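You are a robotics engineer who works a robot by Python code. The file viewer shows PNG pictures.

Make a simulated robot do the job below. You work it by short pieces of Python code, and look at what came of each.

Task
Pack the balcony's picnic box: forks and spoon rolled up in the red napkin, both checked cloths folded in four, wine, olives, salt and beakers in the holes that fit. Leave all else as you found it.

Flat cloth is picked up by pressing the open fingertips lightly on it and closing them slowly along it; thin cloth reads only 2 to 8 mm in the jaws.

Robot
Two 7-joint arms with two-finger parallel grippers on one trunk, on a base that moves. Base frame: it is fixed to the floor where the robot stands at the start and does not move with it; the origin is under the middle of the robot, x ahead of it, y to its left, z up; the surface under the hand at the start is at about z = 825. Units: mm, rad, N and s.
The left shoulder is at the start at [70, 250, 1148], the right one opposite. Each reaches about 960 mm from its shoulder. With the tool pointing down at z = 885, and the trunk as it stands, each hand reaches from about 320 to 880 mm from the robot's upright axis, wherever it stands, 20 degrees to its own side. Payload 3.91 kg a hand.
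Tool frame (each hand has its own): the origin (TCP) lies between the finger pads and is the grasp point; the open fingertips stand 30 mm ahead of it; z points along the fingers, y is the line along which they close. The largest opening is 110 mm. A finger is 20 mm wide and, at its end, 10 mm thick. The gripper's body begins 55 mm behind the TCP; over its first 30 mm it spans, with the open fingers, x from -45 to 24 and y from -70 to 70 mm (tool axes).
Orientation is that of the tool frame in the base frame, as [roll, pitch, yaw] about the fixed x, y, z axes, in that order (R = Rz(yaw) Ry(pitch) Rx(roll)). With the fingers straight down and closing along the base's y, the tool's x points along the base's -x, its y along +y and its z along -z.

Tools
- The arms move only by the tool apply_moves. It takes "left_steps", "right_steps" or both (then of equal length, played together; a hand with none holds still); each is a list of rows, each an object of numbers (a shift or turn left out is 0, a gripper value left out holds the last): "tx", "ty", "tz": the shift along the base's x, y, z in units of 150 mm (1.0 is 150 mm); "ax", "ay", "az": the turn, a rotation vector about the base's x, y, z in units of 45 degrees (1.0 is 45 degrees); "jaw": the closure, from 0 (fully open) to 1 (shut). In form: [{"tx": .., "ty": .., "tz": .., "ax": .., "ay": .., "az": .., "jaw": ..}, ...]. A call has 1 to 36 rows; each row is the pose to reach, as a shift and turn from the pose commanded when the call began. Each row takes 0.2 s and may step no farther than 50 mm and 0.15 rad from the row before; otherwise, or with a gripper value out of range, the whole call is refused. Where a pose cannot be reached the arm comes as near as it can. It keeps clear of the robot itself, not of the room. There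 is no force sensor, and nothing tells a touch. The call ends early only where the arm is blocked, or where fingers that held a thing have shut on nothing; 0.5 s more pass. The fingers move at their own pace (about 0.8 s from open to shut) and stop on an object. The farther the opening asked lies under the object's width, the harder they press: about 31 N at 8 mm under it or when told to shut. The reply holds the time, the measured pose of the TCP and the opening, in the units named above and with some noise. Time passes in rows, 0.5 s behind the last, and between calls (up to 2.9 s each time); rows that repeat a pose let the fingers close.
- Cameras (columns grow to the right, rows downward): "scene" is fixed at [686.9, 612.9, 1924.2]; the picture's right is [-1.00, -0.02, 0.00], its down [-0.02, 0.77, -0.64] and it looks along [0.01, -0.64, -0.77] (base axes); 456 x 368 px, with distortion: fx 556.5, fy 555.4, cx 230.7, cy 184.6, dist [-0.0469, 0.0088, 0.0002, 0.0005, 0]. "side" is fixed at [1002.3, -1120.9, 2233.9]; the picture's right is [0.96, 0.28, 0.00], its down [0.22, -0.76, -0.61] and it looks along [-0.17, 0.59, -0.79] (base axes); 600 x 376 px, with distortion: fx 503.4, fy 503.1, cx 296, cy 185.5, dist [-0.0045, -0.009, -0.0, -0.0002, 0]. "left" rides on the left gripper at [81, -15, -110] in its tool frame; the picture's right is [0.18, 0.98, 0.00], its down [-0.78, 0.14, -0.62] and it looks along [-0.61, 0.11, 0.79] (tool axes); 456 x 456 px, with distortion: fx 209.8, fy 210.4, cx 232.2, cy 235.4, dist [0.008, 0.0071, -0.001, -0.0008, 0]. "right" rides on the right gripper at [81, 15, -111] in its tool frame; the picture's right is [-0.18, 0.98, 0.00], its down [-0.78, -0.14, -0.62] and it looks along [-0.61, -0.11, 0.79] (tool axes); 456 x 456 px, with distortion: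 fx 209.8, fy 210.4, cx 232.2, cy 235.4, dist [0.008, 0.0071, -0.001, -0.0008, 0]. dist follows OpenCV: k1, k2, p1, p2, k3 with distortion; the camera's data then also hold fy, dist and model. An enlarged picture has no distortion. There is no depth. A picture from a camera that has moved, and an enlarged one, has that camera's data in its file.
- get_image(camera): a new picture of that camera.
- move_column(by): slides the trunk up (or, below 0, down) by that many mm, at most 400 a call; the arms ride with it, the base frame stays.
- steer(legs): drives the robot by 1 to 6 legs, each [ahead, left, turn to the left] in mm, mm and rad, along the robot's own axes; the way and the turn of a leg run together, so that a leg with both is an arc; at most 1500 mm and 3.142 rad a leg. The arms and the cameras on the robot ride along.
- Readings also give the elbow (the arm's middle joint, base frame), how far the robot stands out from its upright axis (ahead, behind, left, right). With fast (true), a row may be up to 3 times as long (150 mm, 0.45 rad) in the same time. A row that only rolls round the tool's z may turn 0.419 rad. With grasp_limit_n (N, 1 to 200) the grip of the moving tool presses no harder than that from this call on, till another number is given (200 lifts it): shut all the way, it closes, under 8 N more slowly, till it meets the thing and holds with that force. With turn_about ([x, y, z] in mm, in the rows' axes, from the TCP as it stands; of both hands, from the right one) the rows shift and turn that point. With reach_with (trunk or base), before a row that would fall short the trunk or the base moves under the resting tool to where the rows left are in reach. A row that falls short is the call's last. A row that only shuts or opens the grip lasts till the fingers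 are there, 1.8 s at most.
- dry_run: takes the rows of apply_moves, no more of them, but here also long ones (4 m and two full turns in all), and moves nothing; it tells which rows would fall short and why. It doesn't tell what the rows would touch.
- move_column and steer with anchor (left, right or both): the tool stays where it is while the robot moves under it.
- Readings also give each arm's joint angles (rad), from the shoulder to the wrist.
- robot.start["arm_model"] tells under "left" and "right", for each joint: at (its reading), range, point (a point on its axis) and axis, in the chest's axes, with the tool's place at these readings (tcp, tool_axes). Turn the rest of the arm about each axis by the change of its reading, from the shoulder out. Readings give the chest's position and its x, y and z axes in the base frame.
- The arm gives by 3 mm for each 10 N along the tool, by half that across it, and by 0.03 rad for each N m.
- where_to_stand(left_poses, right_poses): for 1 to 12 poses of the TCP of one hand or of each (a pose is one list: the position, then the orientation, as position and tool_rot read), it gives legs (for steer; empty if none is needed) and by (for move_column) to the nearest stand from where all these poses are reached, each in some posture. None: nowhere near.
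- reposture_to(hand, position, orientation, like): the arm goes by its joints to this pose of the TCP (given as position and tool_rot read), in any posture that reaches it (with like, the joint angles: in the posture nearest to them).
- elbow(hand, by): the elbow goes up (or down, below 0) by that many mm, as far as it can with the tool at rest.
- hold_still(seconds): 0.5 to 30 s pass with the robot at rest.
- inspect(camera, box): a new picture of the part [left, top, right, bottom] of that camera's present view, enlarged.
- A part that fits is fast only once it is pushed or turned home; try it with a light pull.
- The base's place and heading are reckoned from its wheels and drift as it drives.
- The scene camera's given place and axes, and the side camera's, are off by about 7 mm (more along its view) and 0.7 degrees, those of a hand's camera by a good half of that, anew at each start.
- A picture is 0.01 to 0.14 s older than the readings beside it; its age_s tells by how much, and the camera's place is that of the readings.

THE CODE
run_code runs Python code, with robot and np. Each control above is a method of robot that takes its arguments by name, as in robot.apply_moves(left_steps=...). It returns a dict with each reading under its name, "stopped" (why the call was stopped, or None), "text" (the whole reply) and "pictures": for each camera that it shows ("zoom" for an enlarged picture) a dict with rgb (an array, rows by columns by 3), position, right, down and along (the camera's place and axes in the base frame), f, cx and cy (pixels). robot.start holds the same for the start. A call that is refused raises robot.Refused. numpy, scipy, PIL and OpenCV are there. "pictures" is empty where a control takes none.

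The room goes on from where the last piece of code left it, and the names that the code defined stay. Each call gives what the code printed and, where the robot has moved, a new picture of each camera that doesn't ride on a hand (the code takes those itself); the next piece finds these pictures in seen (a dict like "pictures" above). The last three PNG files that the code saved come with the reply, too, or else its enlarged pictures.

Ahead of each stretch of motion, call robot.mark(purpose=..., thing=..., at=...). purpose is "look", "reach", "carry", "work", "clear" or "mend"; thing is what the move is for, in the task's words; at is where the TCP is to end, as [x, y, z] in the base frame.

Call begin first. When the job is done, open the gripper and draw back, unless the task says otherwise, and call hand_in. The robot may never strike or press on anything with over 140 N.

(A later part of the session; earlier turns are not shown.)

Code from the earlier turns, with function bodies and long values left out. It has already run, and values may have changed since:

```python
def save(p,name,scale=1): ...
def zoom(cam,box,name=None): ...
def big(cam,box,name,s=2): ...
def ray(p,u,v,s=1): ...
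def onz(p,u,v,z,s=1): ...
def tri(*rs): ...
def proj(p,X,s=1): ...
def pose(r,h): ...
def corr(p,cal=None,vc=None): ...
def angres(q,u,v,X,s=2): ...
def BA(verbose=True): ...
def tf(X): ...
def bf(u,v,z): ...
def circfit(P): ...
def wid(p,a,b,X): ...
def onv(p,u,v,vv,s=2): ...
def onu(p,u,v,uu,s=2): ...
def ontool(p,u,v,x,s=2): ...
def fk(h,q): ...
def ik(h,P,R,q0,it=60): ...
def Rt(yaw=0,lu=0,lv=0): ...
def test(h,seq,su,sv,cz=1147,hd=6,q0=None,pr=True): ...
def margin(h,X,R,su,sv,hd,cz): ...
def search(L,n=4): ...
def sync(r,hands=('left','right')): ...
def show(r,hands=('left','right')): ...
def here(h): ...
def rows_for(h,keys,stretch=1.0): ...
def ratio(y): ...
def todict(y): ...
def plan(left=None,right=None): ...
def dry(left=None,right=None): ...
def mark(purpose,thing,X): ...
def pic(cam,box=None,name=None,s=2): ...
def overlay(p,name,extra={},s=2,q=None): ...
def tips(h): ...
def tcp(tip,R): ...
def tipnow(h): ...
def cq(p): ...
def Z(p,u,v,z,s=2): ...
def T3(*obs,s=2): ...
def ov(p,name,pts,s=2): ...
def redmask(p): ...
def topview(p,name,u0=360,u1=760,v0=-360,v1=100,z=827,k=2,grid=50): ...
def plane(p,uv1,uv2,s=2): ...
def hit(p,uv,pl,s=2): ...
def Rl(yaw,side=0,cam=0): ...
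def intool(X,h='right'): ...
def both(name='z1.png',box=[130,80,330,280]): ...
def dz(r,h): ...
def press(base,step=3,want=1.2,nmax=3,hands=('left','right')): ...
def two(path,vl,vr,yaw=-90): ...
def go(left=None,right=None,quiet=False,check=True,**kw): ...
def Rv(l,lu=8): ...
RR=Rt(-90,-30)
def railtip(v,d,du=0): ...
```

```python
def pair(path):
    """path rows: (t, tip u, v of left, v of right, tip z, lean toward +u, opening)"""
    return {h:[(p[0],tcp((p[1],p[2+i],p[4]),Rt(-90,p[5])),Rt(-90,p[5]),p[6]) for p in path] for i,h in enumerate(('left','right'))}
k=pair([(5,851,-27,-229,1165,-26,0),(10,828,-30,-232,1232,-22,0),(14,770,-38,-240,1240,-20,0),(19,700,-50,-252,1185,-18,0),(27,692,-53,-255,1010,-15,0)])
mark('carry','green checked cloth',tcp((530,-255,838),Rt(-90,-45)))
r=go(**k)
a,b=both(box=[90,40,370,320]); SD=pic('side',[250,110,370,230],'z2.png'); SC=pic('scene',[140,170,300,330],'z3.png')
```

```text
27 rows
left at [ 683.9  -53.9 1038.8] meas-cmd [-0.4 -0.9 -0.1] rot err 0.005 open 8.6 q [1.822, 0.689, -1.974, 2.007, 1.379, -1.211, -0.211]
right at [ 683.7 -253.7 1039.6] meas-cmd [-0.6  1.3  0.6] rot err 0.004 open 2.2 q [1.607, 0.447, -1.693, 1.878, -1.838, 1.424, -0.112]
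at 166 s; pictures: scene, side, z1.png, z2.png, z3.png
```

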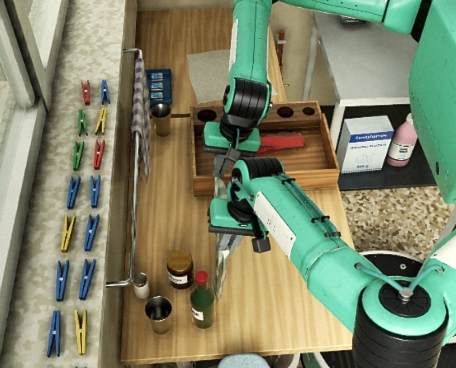

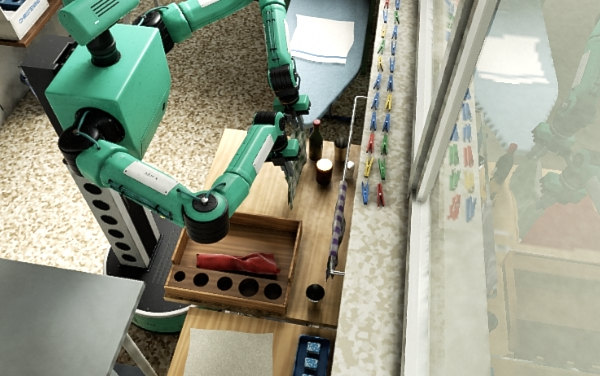

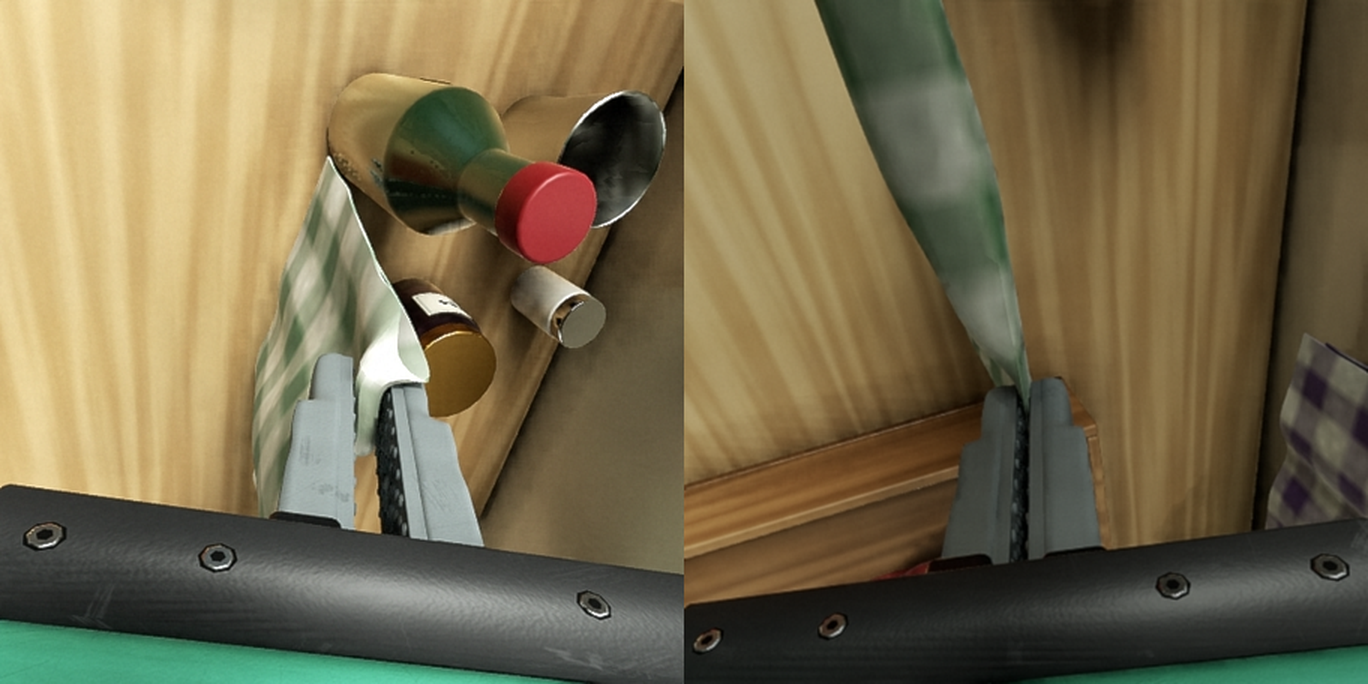

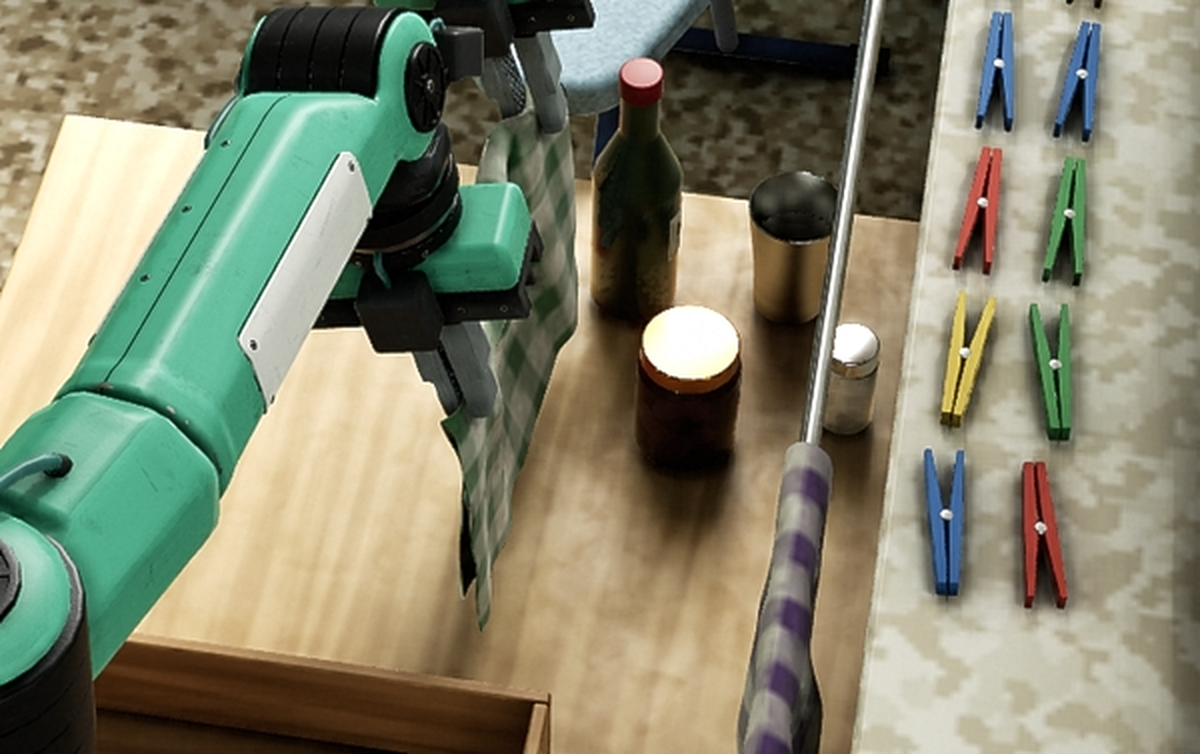

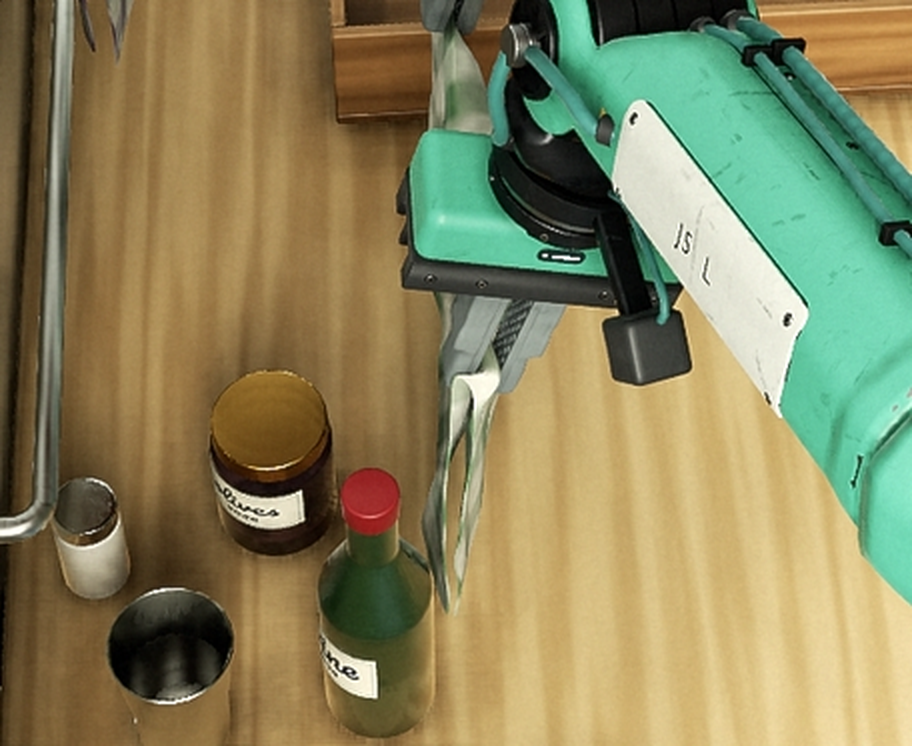

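```python
k=4/3
c,e=T3((SC,453,612),(a,330*k,157*k)); print('left corner',c,e)
print('right rear',tf(onv(SD,482,630,-280)),'right front',tf(onv(SD,465,595,-280)),tf(onu(SD,482,630,700)),tf(onu(SD,465,595,690)))
L=1010-c[2]; print(L)
k=pair([(3,684,-53,-255,975,-15,0),(8,640,-53,-255,930,-20,0),(14,580,-53,-255,872,-32,0),(19,540,-53,-255,842,-42,0),(22,522,-53,-255,836,-45,0)])
r=go(**k)
a,b=both(box=[90,40,370,320]); SD=pic('side',[215,125,335,225],'z2.png'); SC=pic('scene',[190,180,350,330],'z3.png')
```

```text
left corner [704.2  -8.9 882.6] [0.2, 0.2]
right rear [ 699.1 -280.   858.7] right front [ 690.3 -280.   888.5] [ 700.  -284.8  865.7] [ 690.  -278.4  886.2]
127.4152699927073
22 rows
left at [500.2 -54.  856.6] meas-cmd [-0.5 -1.  -0.6] rot err 0.005 open 9.0 q [1.161, 0.661, -2.215, 2.365, -0.047, -1.621, 0.497]
right at [ 500.8 -254.6  858.2] meas-cmd [0.  0.4 1. ] rot err 0.005 open 2.6 q [1.33, 0.195, -2.286, 2.234, -2.859, 1.714, 0.775]
at 171 s; pictures: scene, side, z1.png, z2.png, z3.png
```

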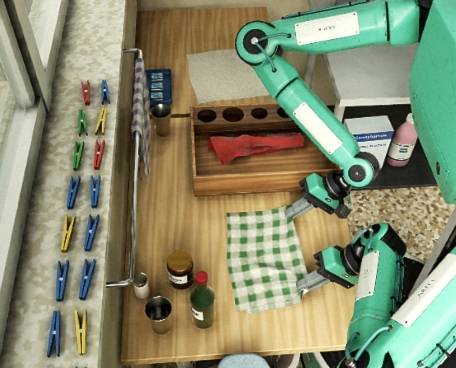

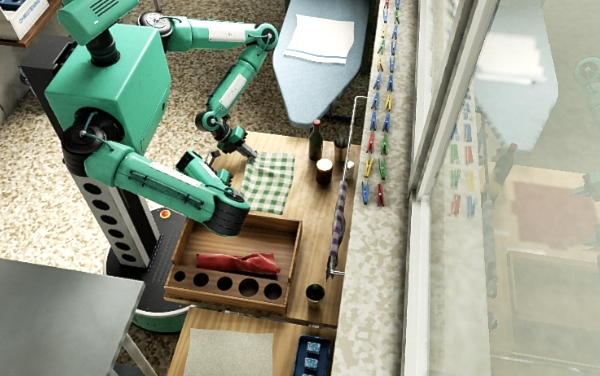

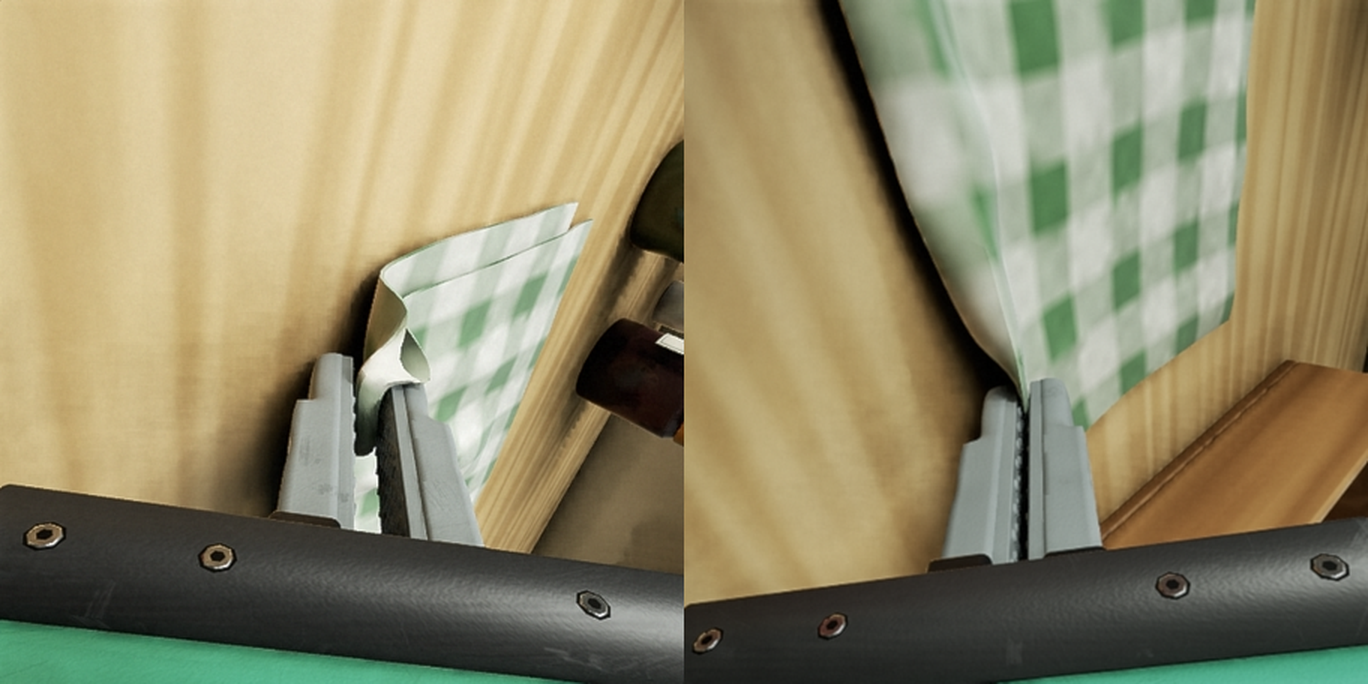

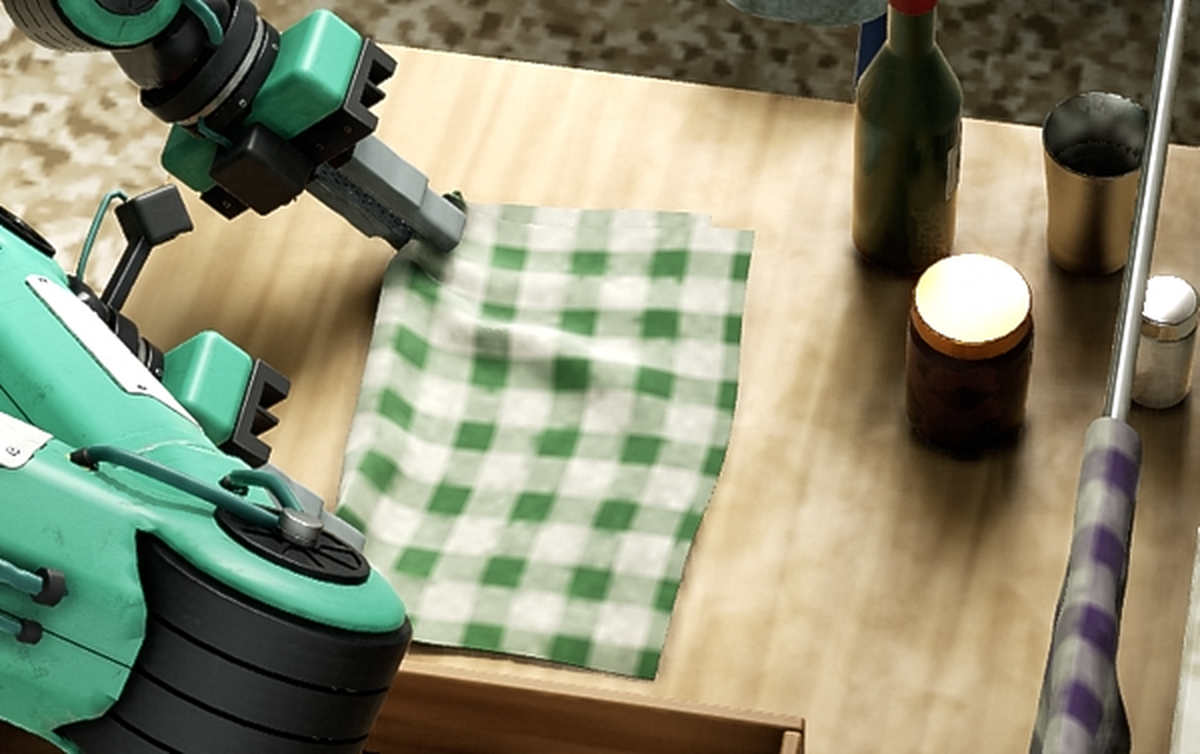

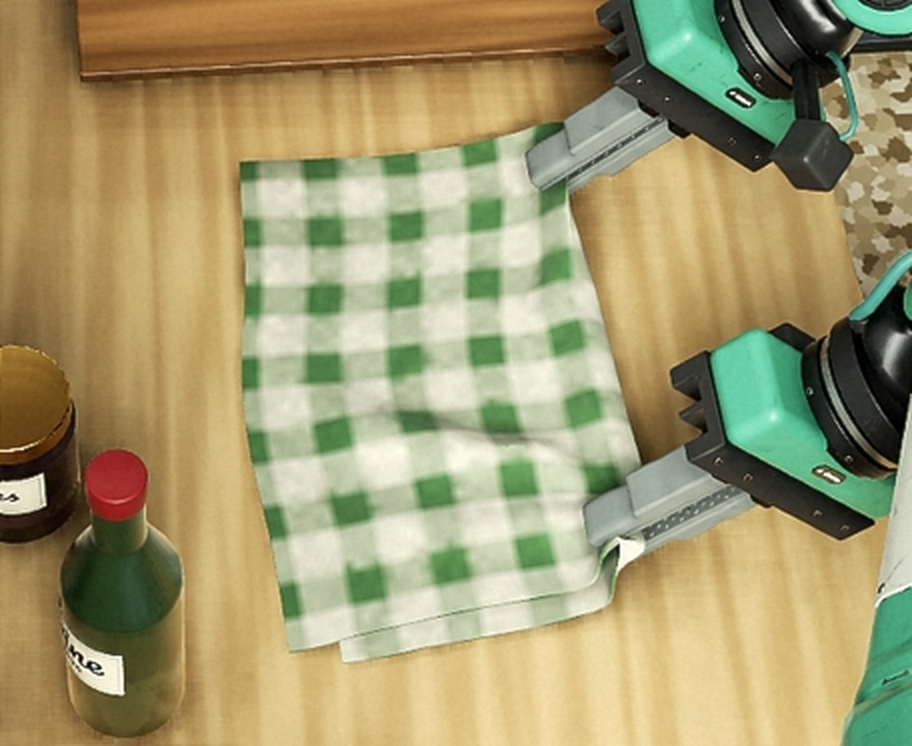

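```python
SD2=pic('side',[248,195,292,222],'z1.png'); c=pic('right',[230,120,390,280],'z2.png')
topview(SC,'z3.png',u0=460,u1=720,v0=-310,v1=10,z=830,k=3)
print('left top corner',Z(SC,289,651,830),'left bottom corner',Z(SC,343,662,827),'right top',Z(SC,240,162,828))
```

```text
left top corner [667.1 -10.8 830. ] left bottom corner [643.7  -5.2 827. ] right top [ 667.7 -281.7  828. ]
at 171 s; pictures: z1.png, z2.png, z3.png
```

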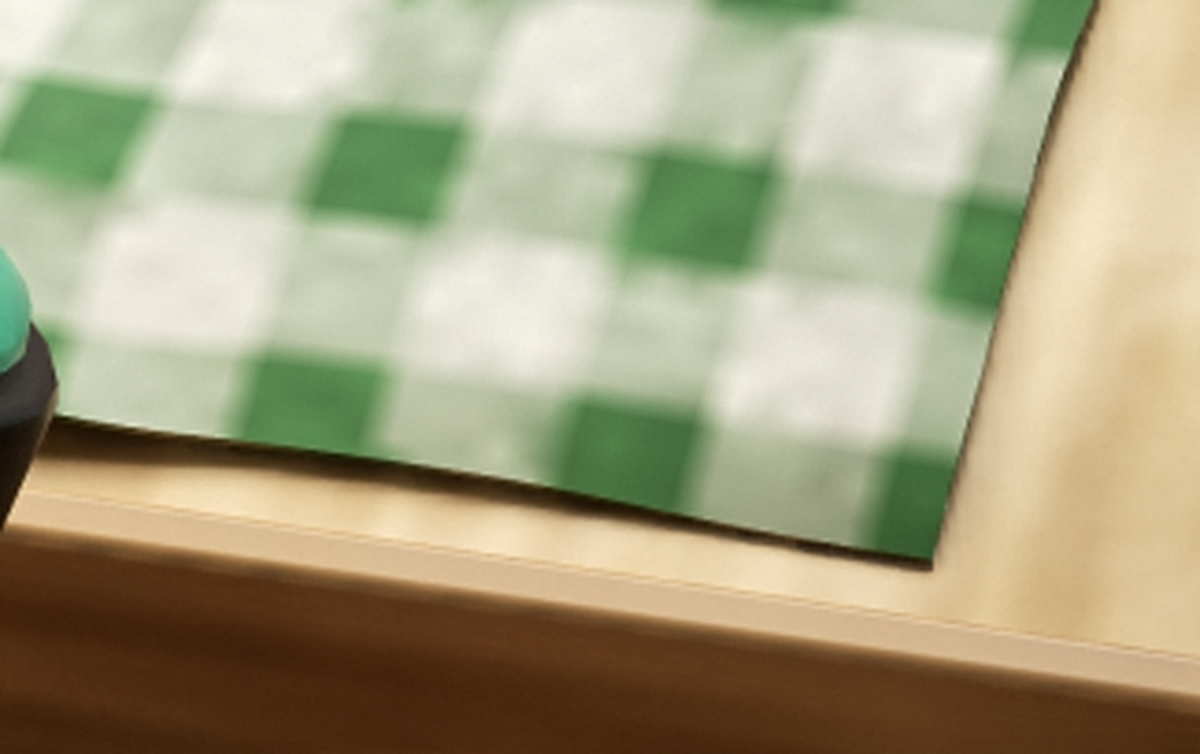

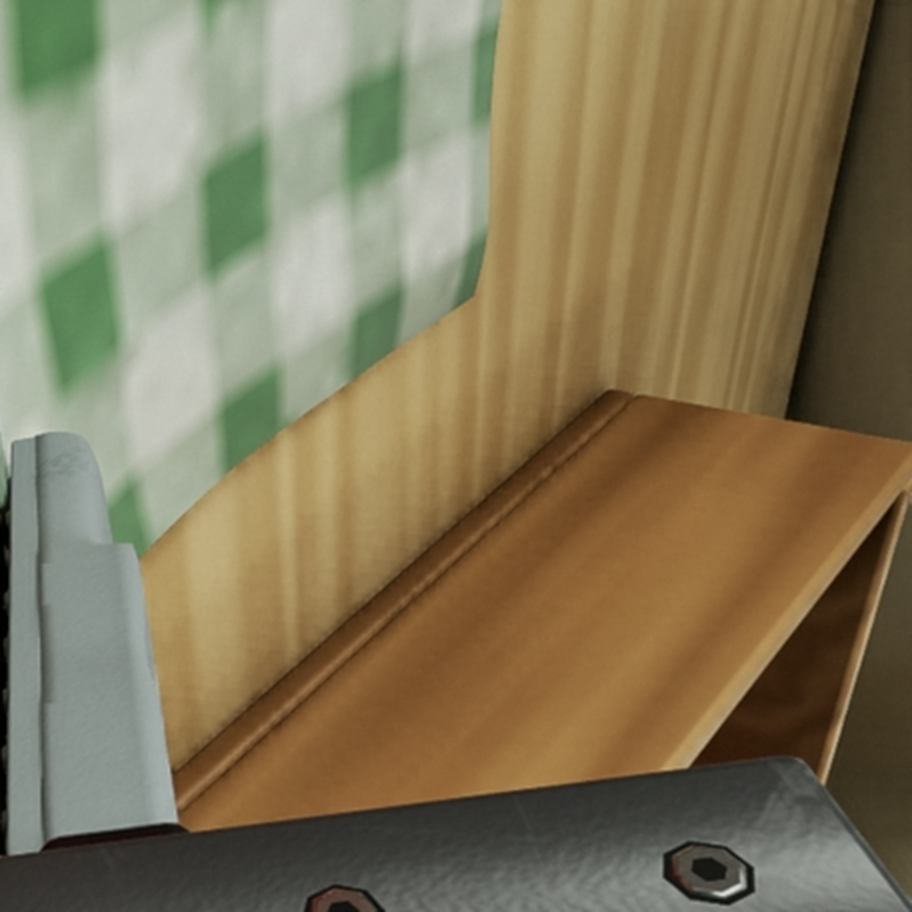

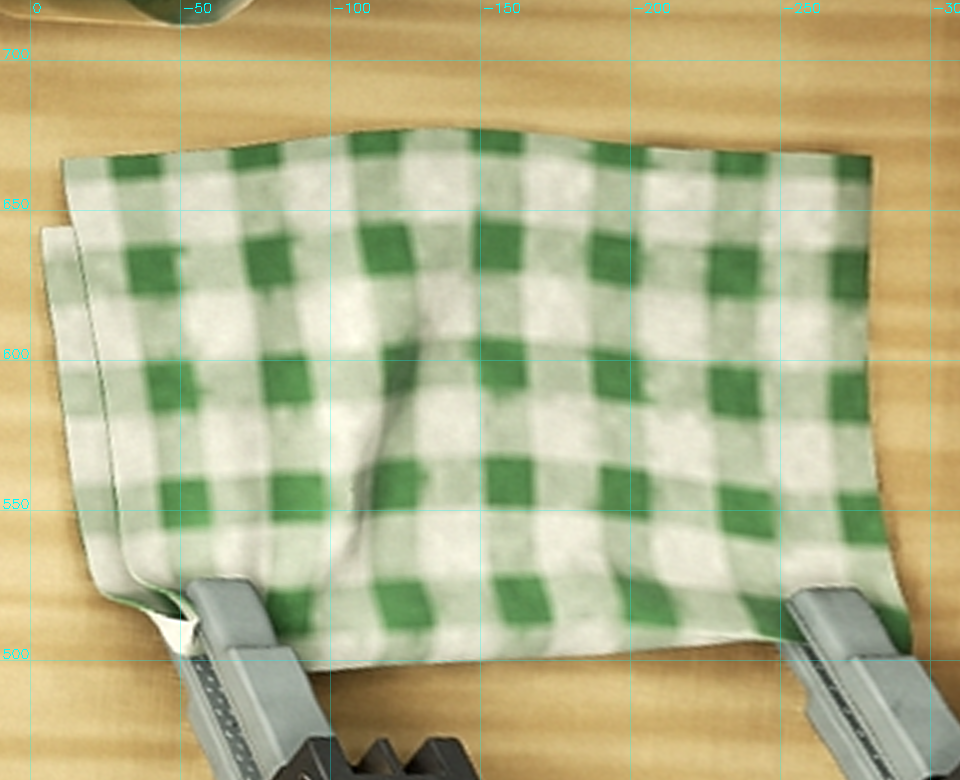

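```python
k=pair([(5,497,-53,-255,835,-33,0),(7,494,-53,-255,838,-32,18),(11,462,-53,-255,862,-22,24)])
r=go(**k)
SC=pic('scene',[190,180,350,330]); topview(SC,'z1.png',u0=430,u1=700,v0=-310,v1=20,z=829,k=3)
```

```text
11 rows
left at [450.2 -53.9 889.7] meas-cmd [-0.6 -0.9 -0.1] rot err 0.003 open 22.1 q [1.262, 0.716, -2.087, 2.503, 0.478, -1.517, 0.41]
right at [ 450.7 -253.5  890. ] meas-cmd [-0.   1.5  0.2] rot err 0.006 open 22.4 q [1.375, 0.283, -2.096, 2.351, -2.447, 1.545, 0.66]
at 174 s; pictures: scene, side, z1.png
```

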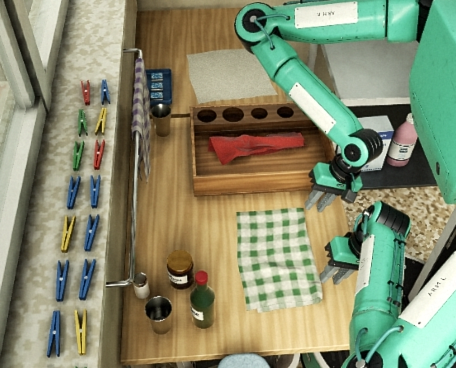

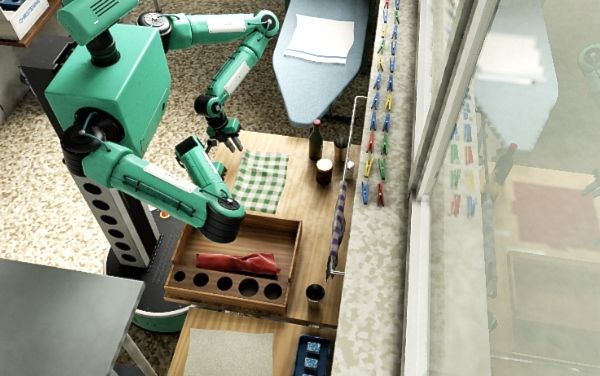

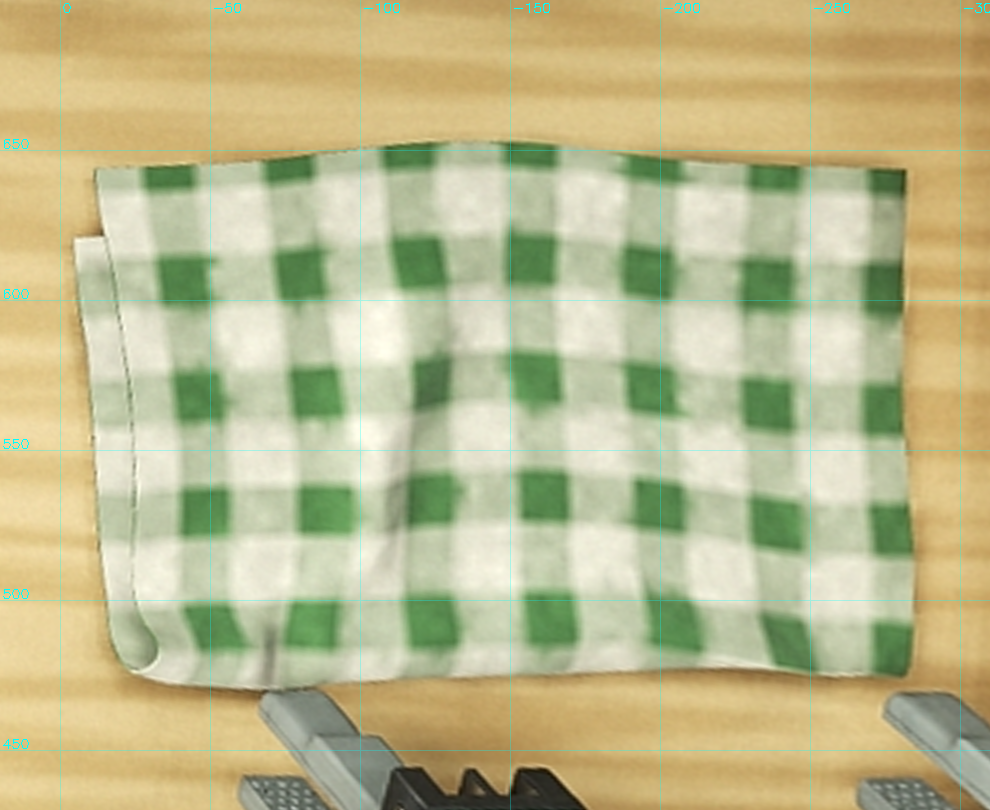

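```python
RL=Rt(-180,0); RN=Rt(0,-7)
kl=[(5,(535,-45,925),Rt(-115,-12),30),(13,(598,-35,915),RL,38),(18,tcp((600,-33,834),RL),RL,38)]
kr=[(5,(462,-235,925),Rt(-65,-16),30),(13,(484,-90,915),Rt(-3,-8),38),(16,(492,-42,890),RN,38),(18,tcp((497,-40,834),RN),RN,38)]
dry(left=kl,right=kr)
```

```text
24 rows: every row is in reach
at 174 s; pictures: scene, side
```

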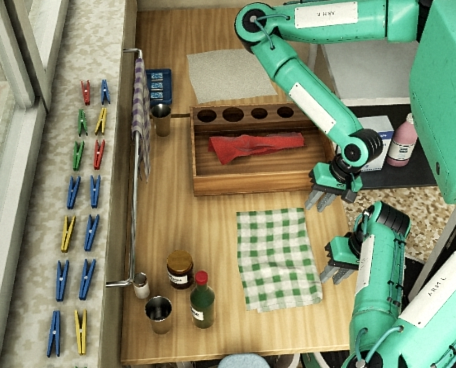

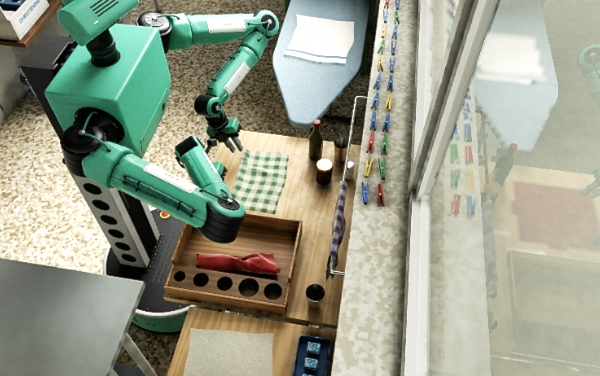

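```python
mark('reach','green checked cloth',tcp((497,-40,824),RN))
r=go(left=kl,right=kr)
base={h:dz(r,h) for h in('left','right')}
a,b=both(box=[110,60,350,300]); SD=pic('side',[235,100,345,200],'z2.png')
```

```text
24 rows
left at [599.4 -33.2 863.6] meas-cmd [-0.6 -0.2 -0.4] rot err 0.006 open 37.1 q [1.593, 0.653, -2.189, 1.976, 1.319, -1.018, -1.745]
right at [493.5 -38.5 863.6] meas-cmd [ 0.2  1.5 -0.2] rot err 0.008 open 37.4 q [1.48, -0.215, -2.042, 1.691, -1.85, 1.182, -1.133]
at 180 s; pictures: scene, side, z1.png, z2.png
```

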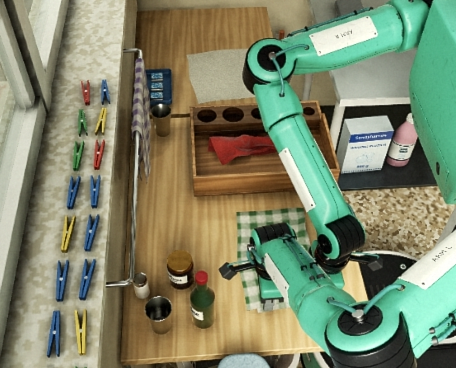

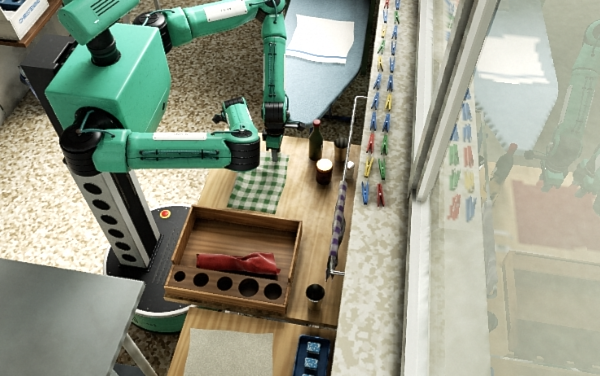

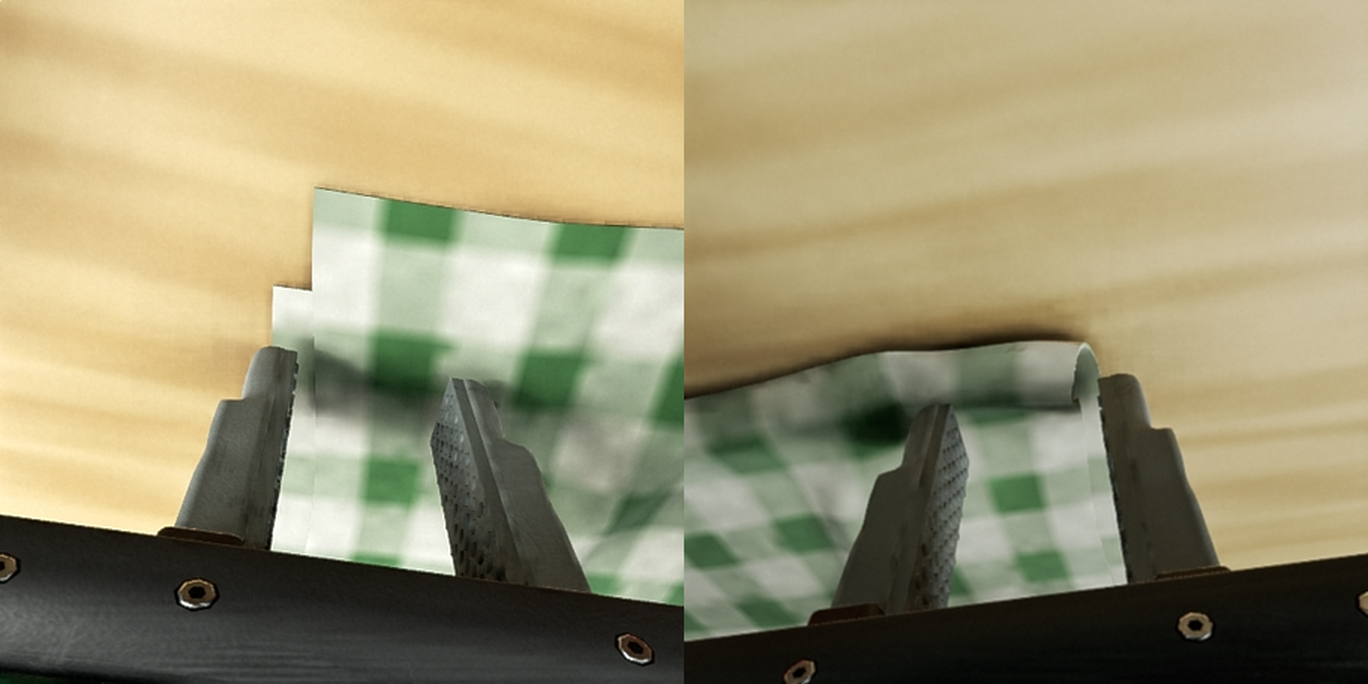

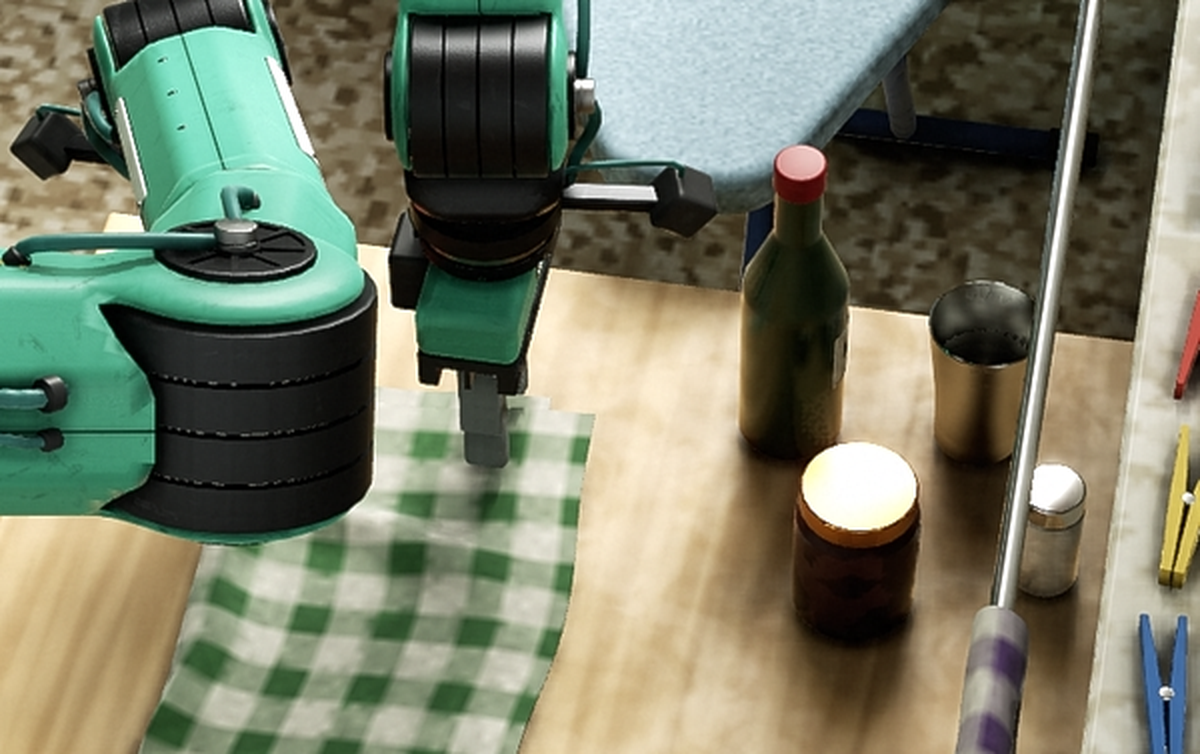

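```python
r=go(left=[(3,tcp((600,-34,822.5),RL),RL,38)],right=[(3,tcp((501,-44.5,822.5),RN),RN,38)])
print({h:round(dz(r,h)-base[h],1) for h in base})
need=[h for h in base if dz(r,h)-base[h]<1.0]
if need: r=press(base,step=2,want=1.0,nmax=2,hands=need)
mark('work','green checked cloth',here('right')-[0,10,0])
r=go(**{h:[(7,here(h)-[0,11,0],None,6),(8,None,None,0)] for h in base})
a,b=both(box=[130,80,330,280])
```

```text
3 rows
left at [599.3 -34.5 855.9] meas-cmd [-0.7 -0.5  3.4] rot err 0.003 open 36.8 q [1.574, 0.646, -2.19, 1.962, 1.304, -1.005, -1.742]
right at [495.4 -42.6 855.1] meas-cmd [-1.9  1.9  2.8] rot err 0.008 open 37.4 q [1.468, -0.208, -2.058, 1.682, -1.861, 1.168, -1.14]
{'left': np.float64(3.8), 'right': np.float64(3.0)}
8 rows
left at [599.9 -44.8 856.1] meas-cmd [-0.1  0.2  3.6] rot err 0.001 open 5.4 q [1.574, 0.618, -2.19, 1.953, 1.311, -1.004, -1.723]
right at [496.9 -53.7 855.2] meas-cmd [-0.5  1.8  2.9] rot err 0.007 open 8.6 q [1.475, -0.183, -2.066, 1.712, -1.876, 1.161, -1.131]
at 187 s; pictures: scene, side, z1.png
```

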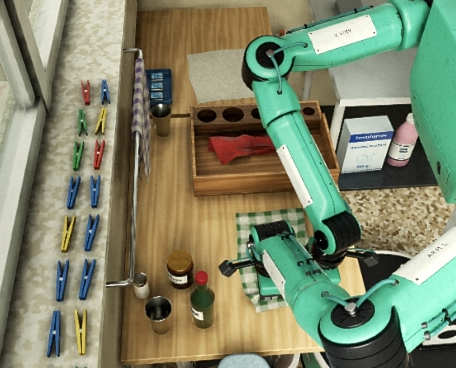

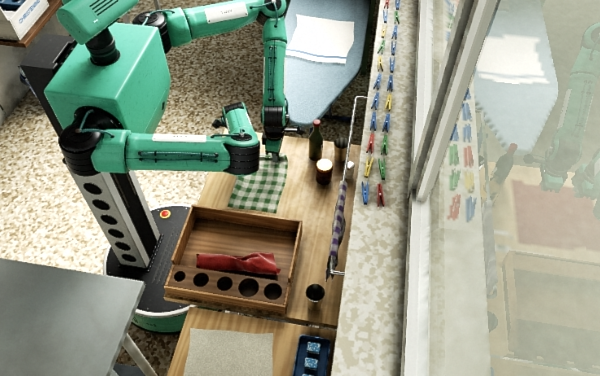

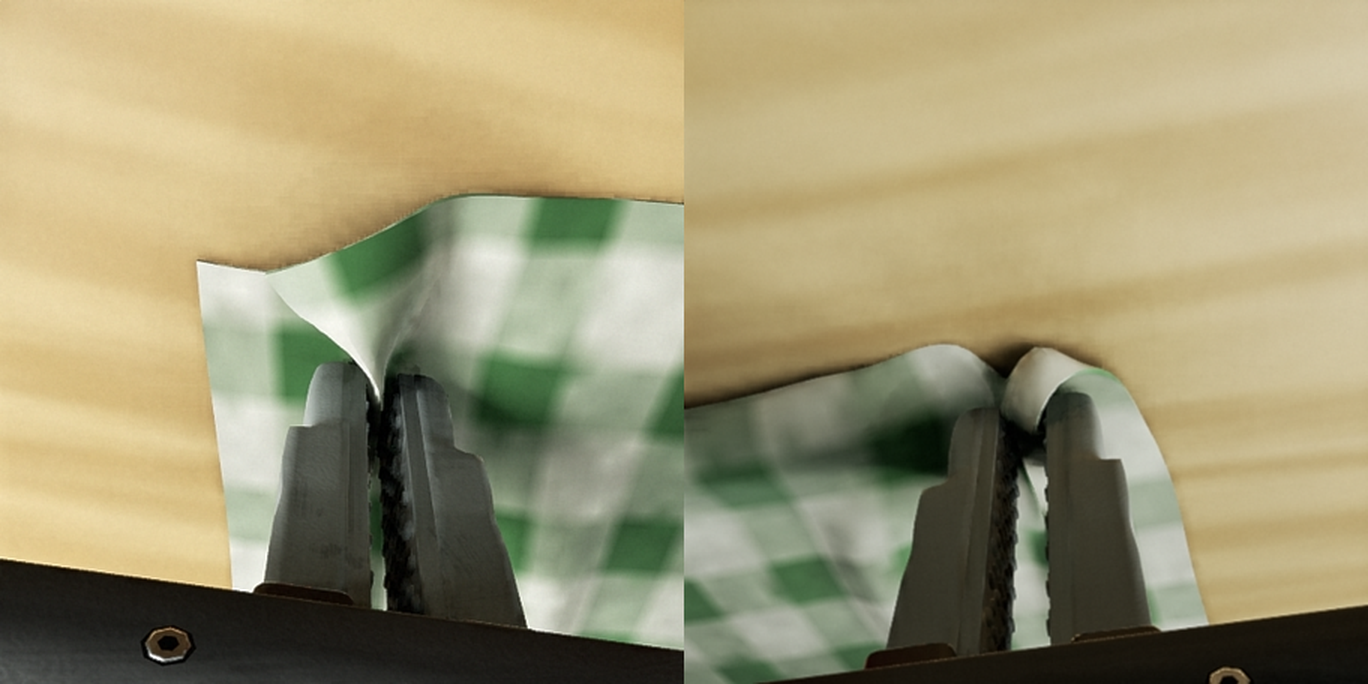

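```python
RL2=Rt(-180,0,1.8)
mark('mend','green checked cloth',tcp((600,-45,823),RL2))
r=go(left=[(3,tcp((600,-31,823.5),RL),RL,34),(5,tcp((600,-31,822.8),RL2),RL2,34)])
a=pic('left',[150,110,330,290],'z1.png')
```

```text
5 rows
left at [599.9 -31.1 856.2] meas-cmd [-0.1 -1.   3.5] rot err 0.006 open 33.9 q [1.576, 0.668, -2.196, 1.965, 1.306, -0.976, -1.759]
at 188 s; pictures: scene, side, z1.png
```

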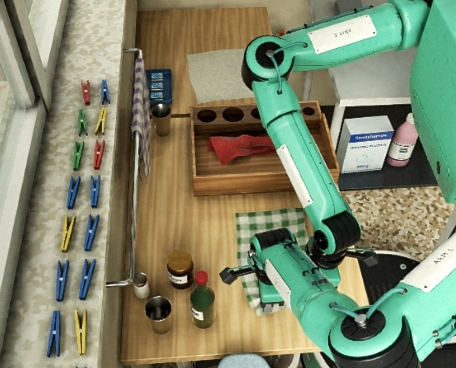

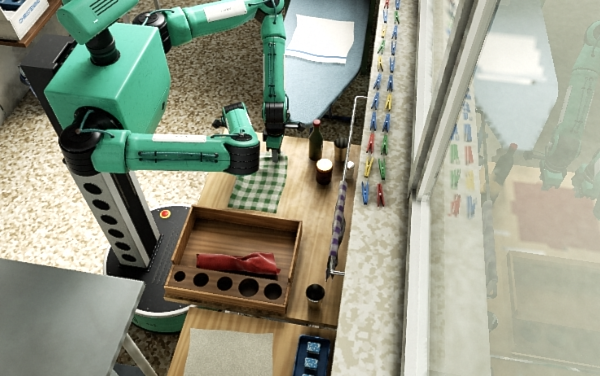

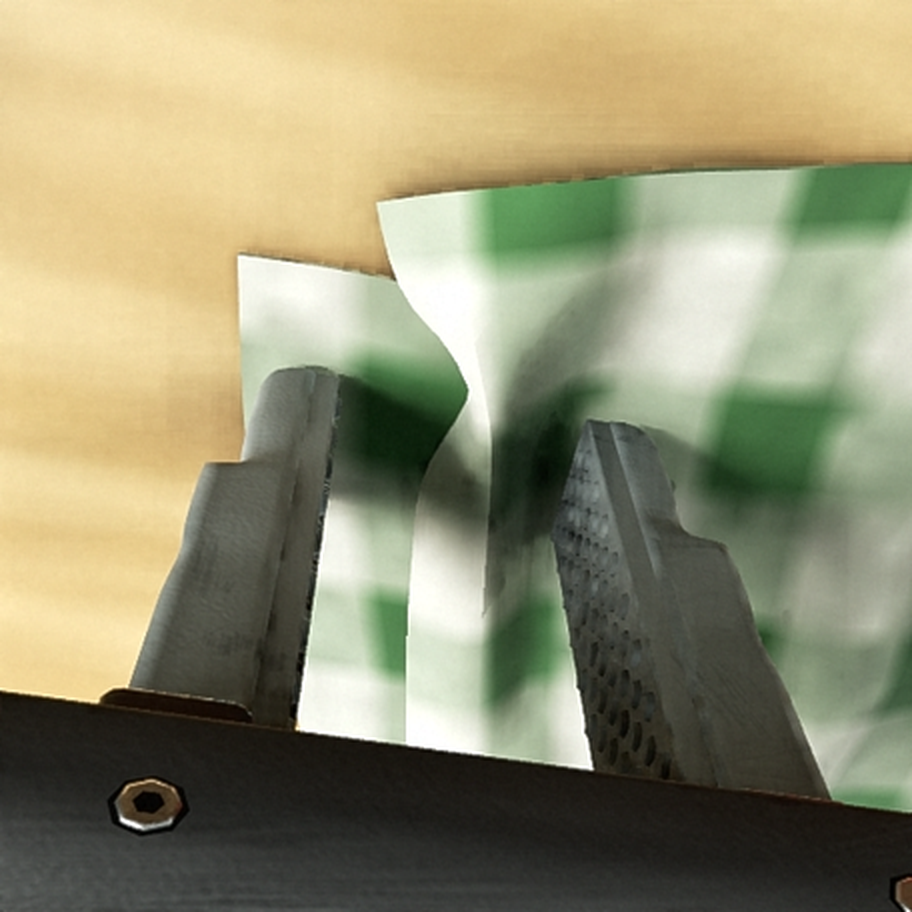

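```python
RL3=Rt(-180,0,3.5)
r=go(left=[(7,tcp((600,-43,822.8),RL3),RL3,7),(8,None,None,0)])
a=pic('left',[150,110,330,290],'z1.png'); SC=pic('scene',[225,270,295,330],'z2.png')
```

```text
8 rows
left at [599.  -41.6 856.3] meas-cmd [-1.  -0.4  3.6] rot err 0.001 open 2.6 q [1.562, 0.665, -2.178, 1.963, 1.312, -0.955, -1.761]
at 190 s; pictures: scene, side, z1.png, z2.png
```

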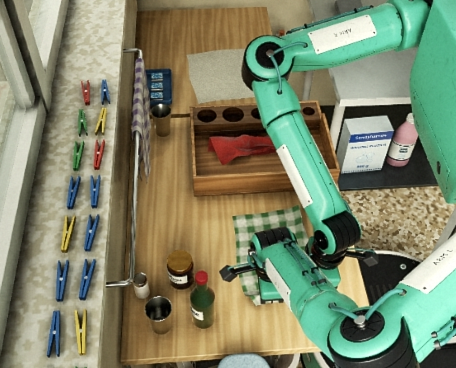

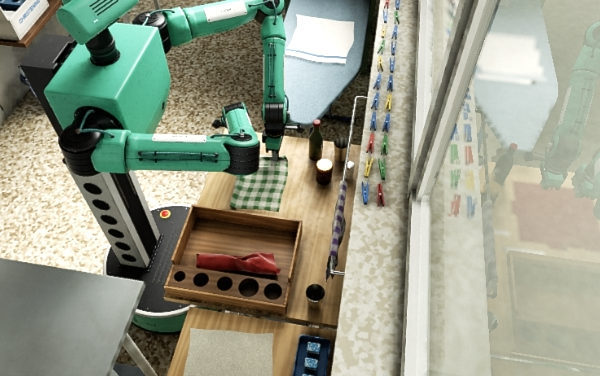

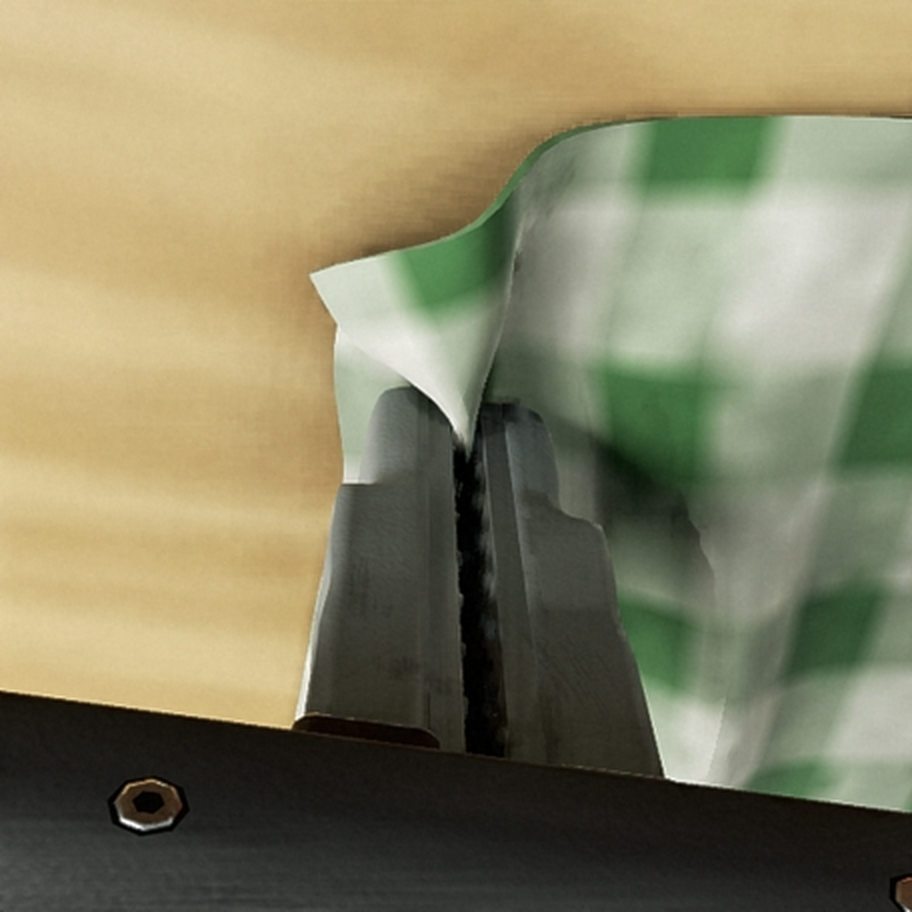

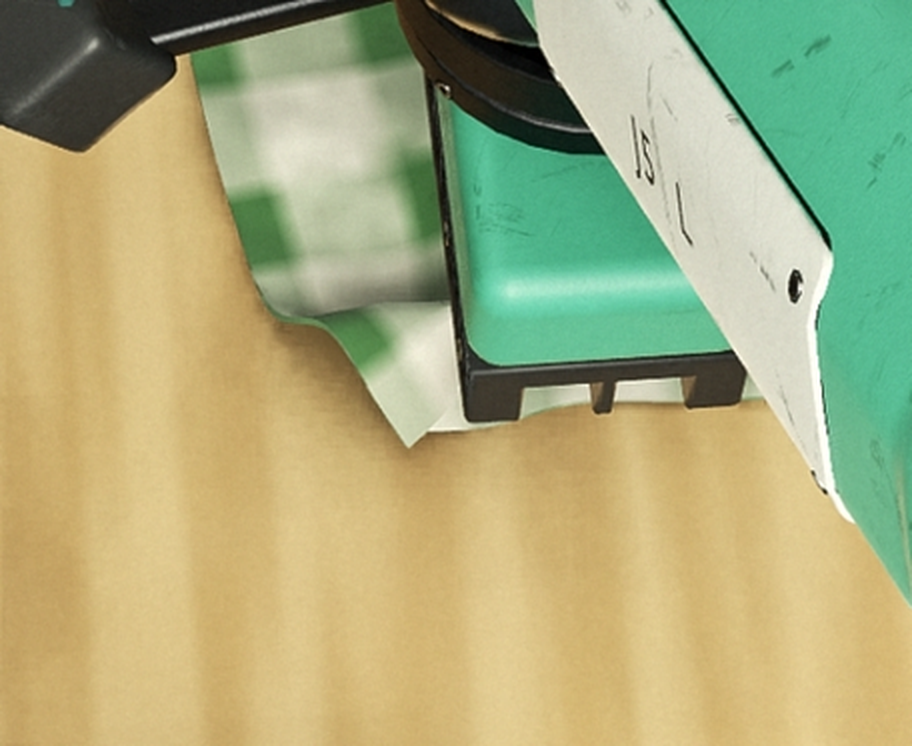

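```python
r=go(left=[(5,tcp((600,-31,822.8),RL2),RL2,34),(8,tcp((600,-36,842),RL),RL,36)])
a=pic('left',[130,90,330,290],'z1.png'); SC=pic('scene',[190,180,350,330]); topview(SC,'z2.png',u0=430,u1=700,v0=-310,v1=20,z=829,k=3)
```

```text
8 rows
left at [598.9 -36.7 872.1] meas-cmd [-1.1 -0.7  0.1] rot err 0.002 open 33.9 q [1.6, 0.654, -2.178, 1.986, 1.328, -1.028, -1.742]
at 192 s; pictures: scene, side, z1.png, z2.png
```

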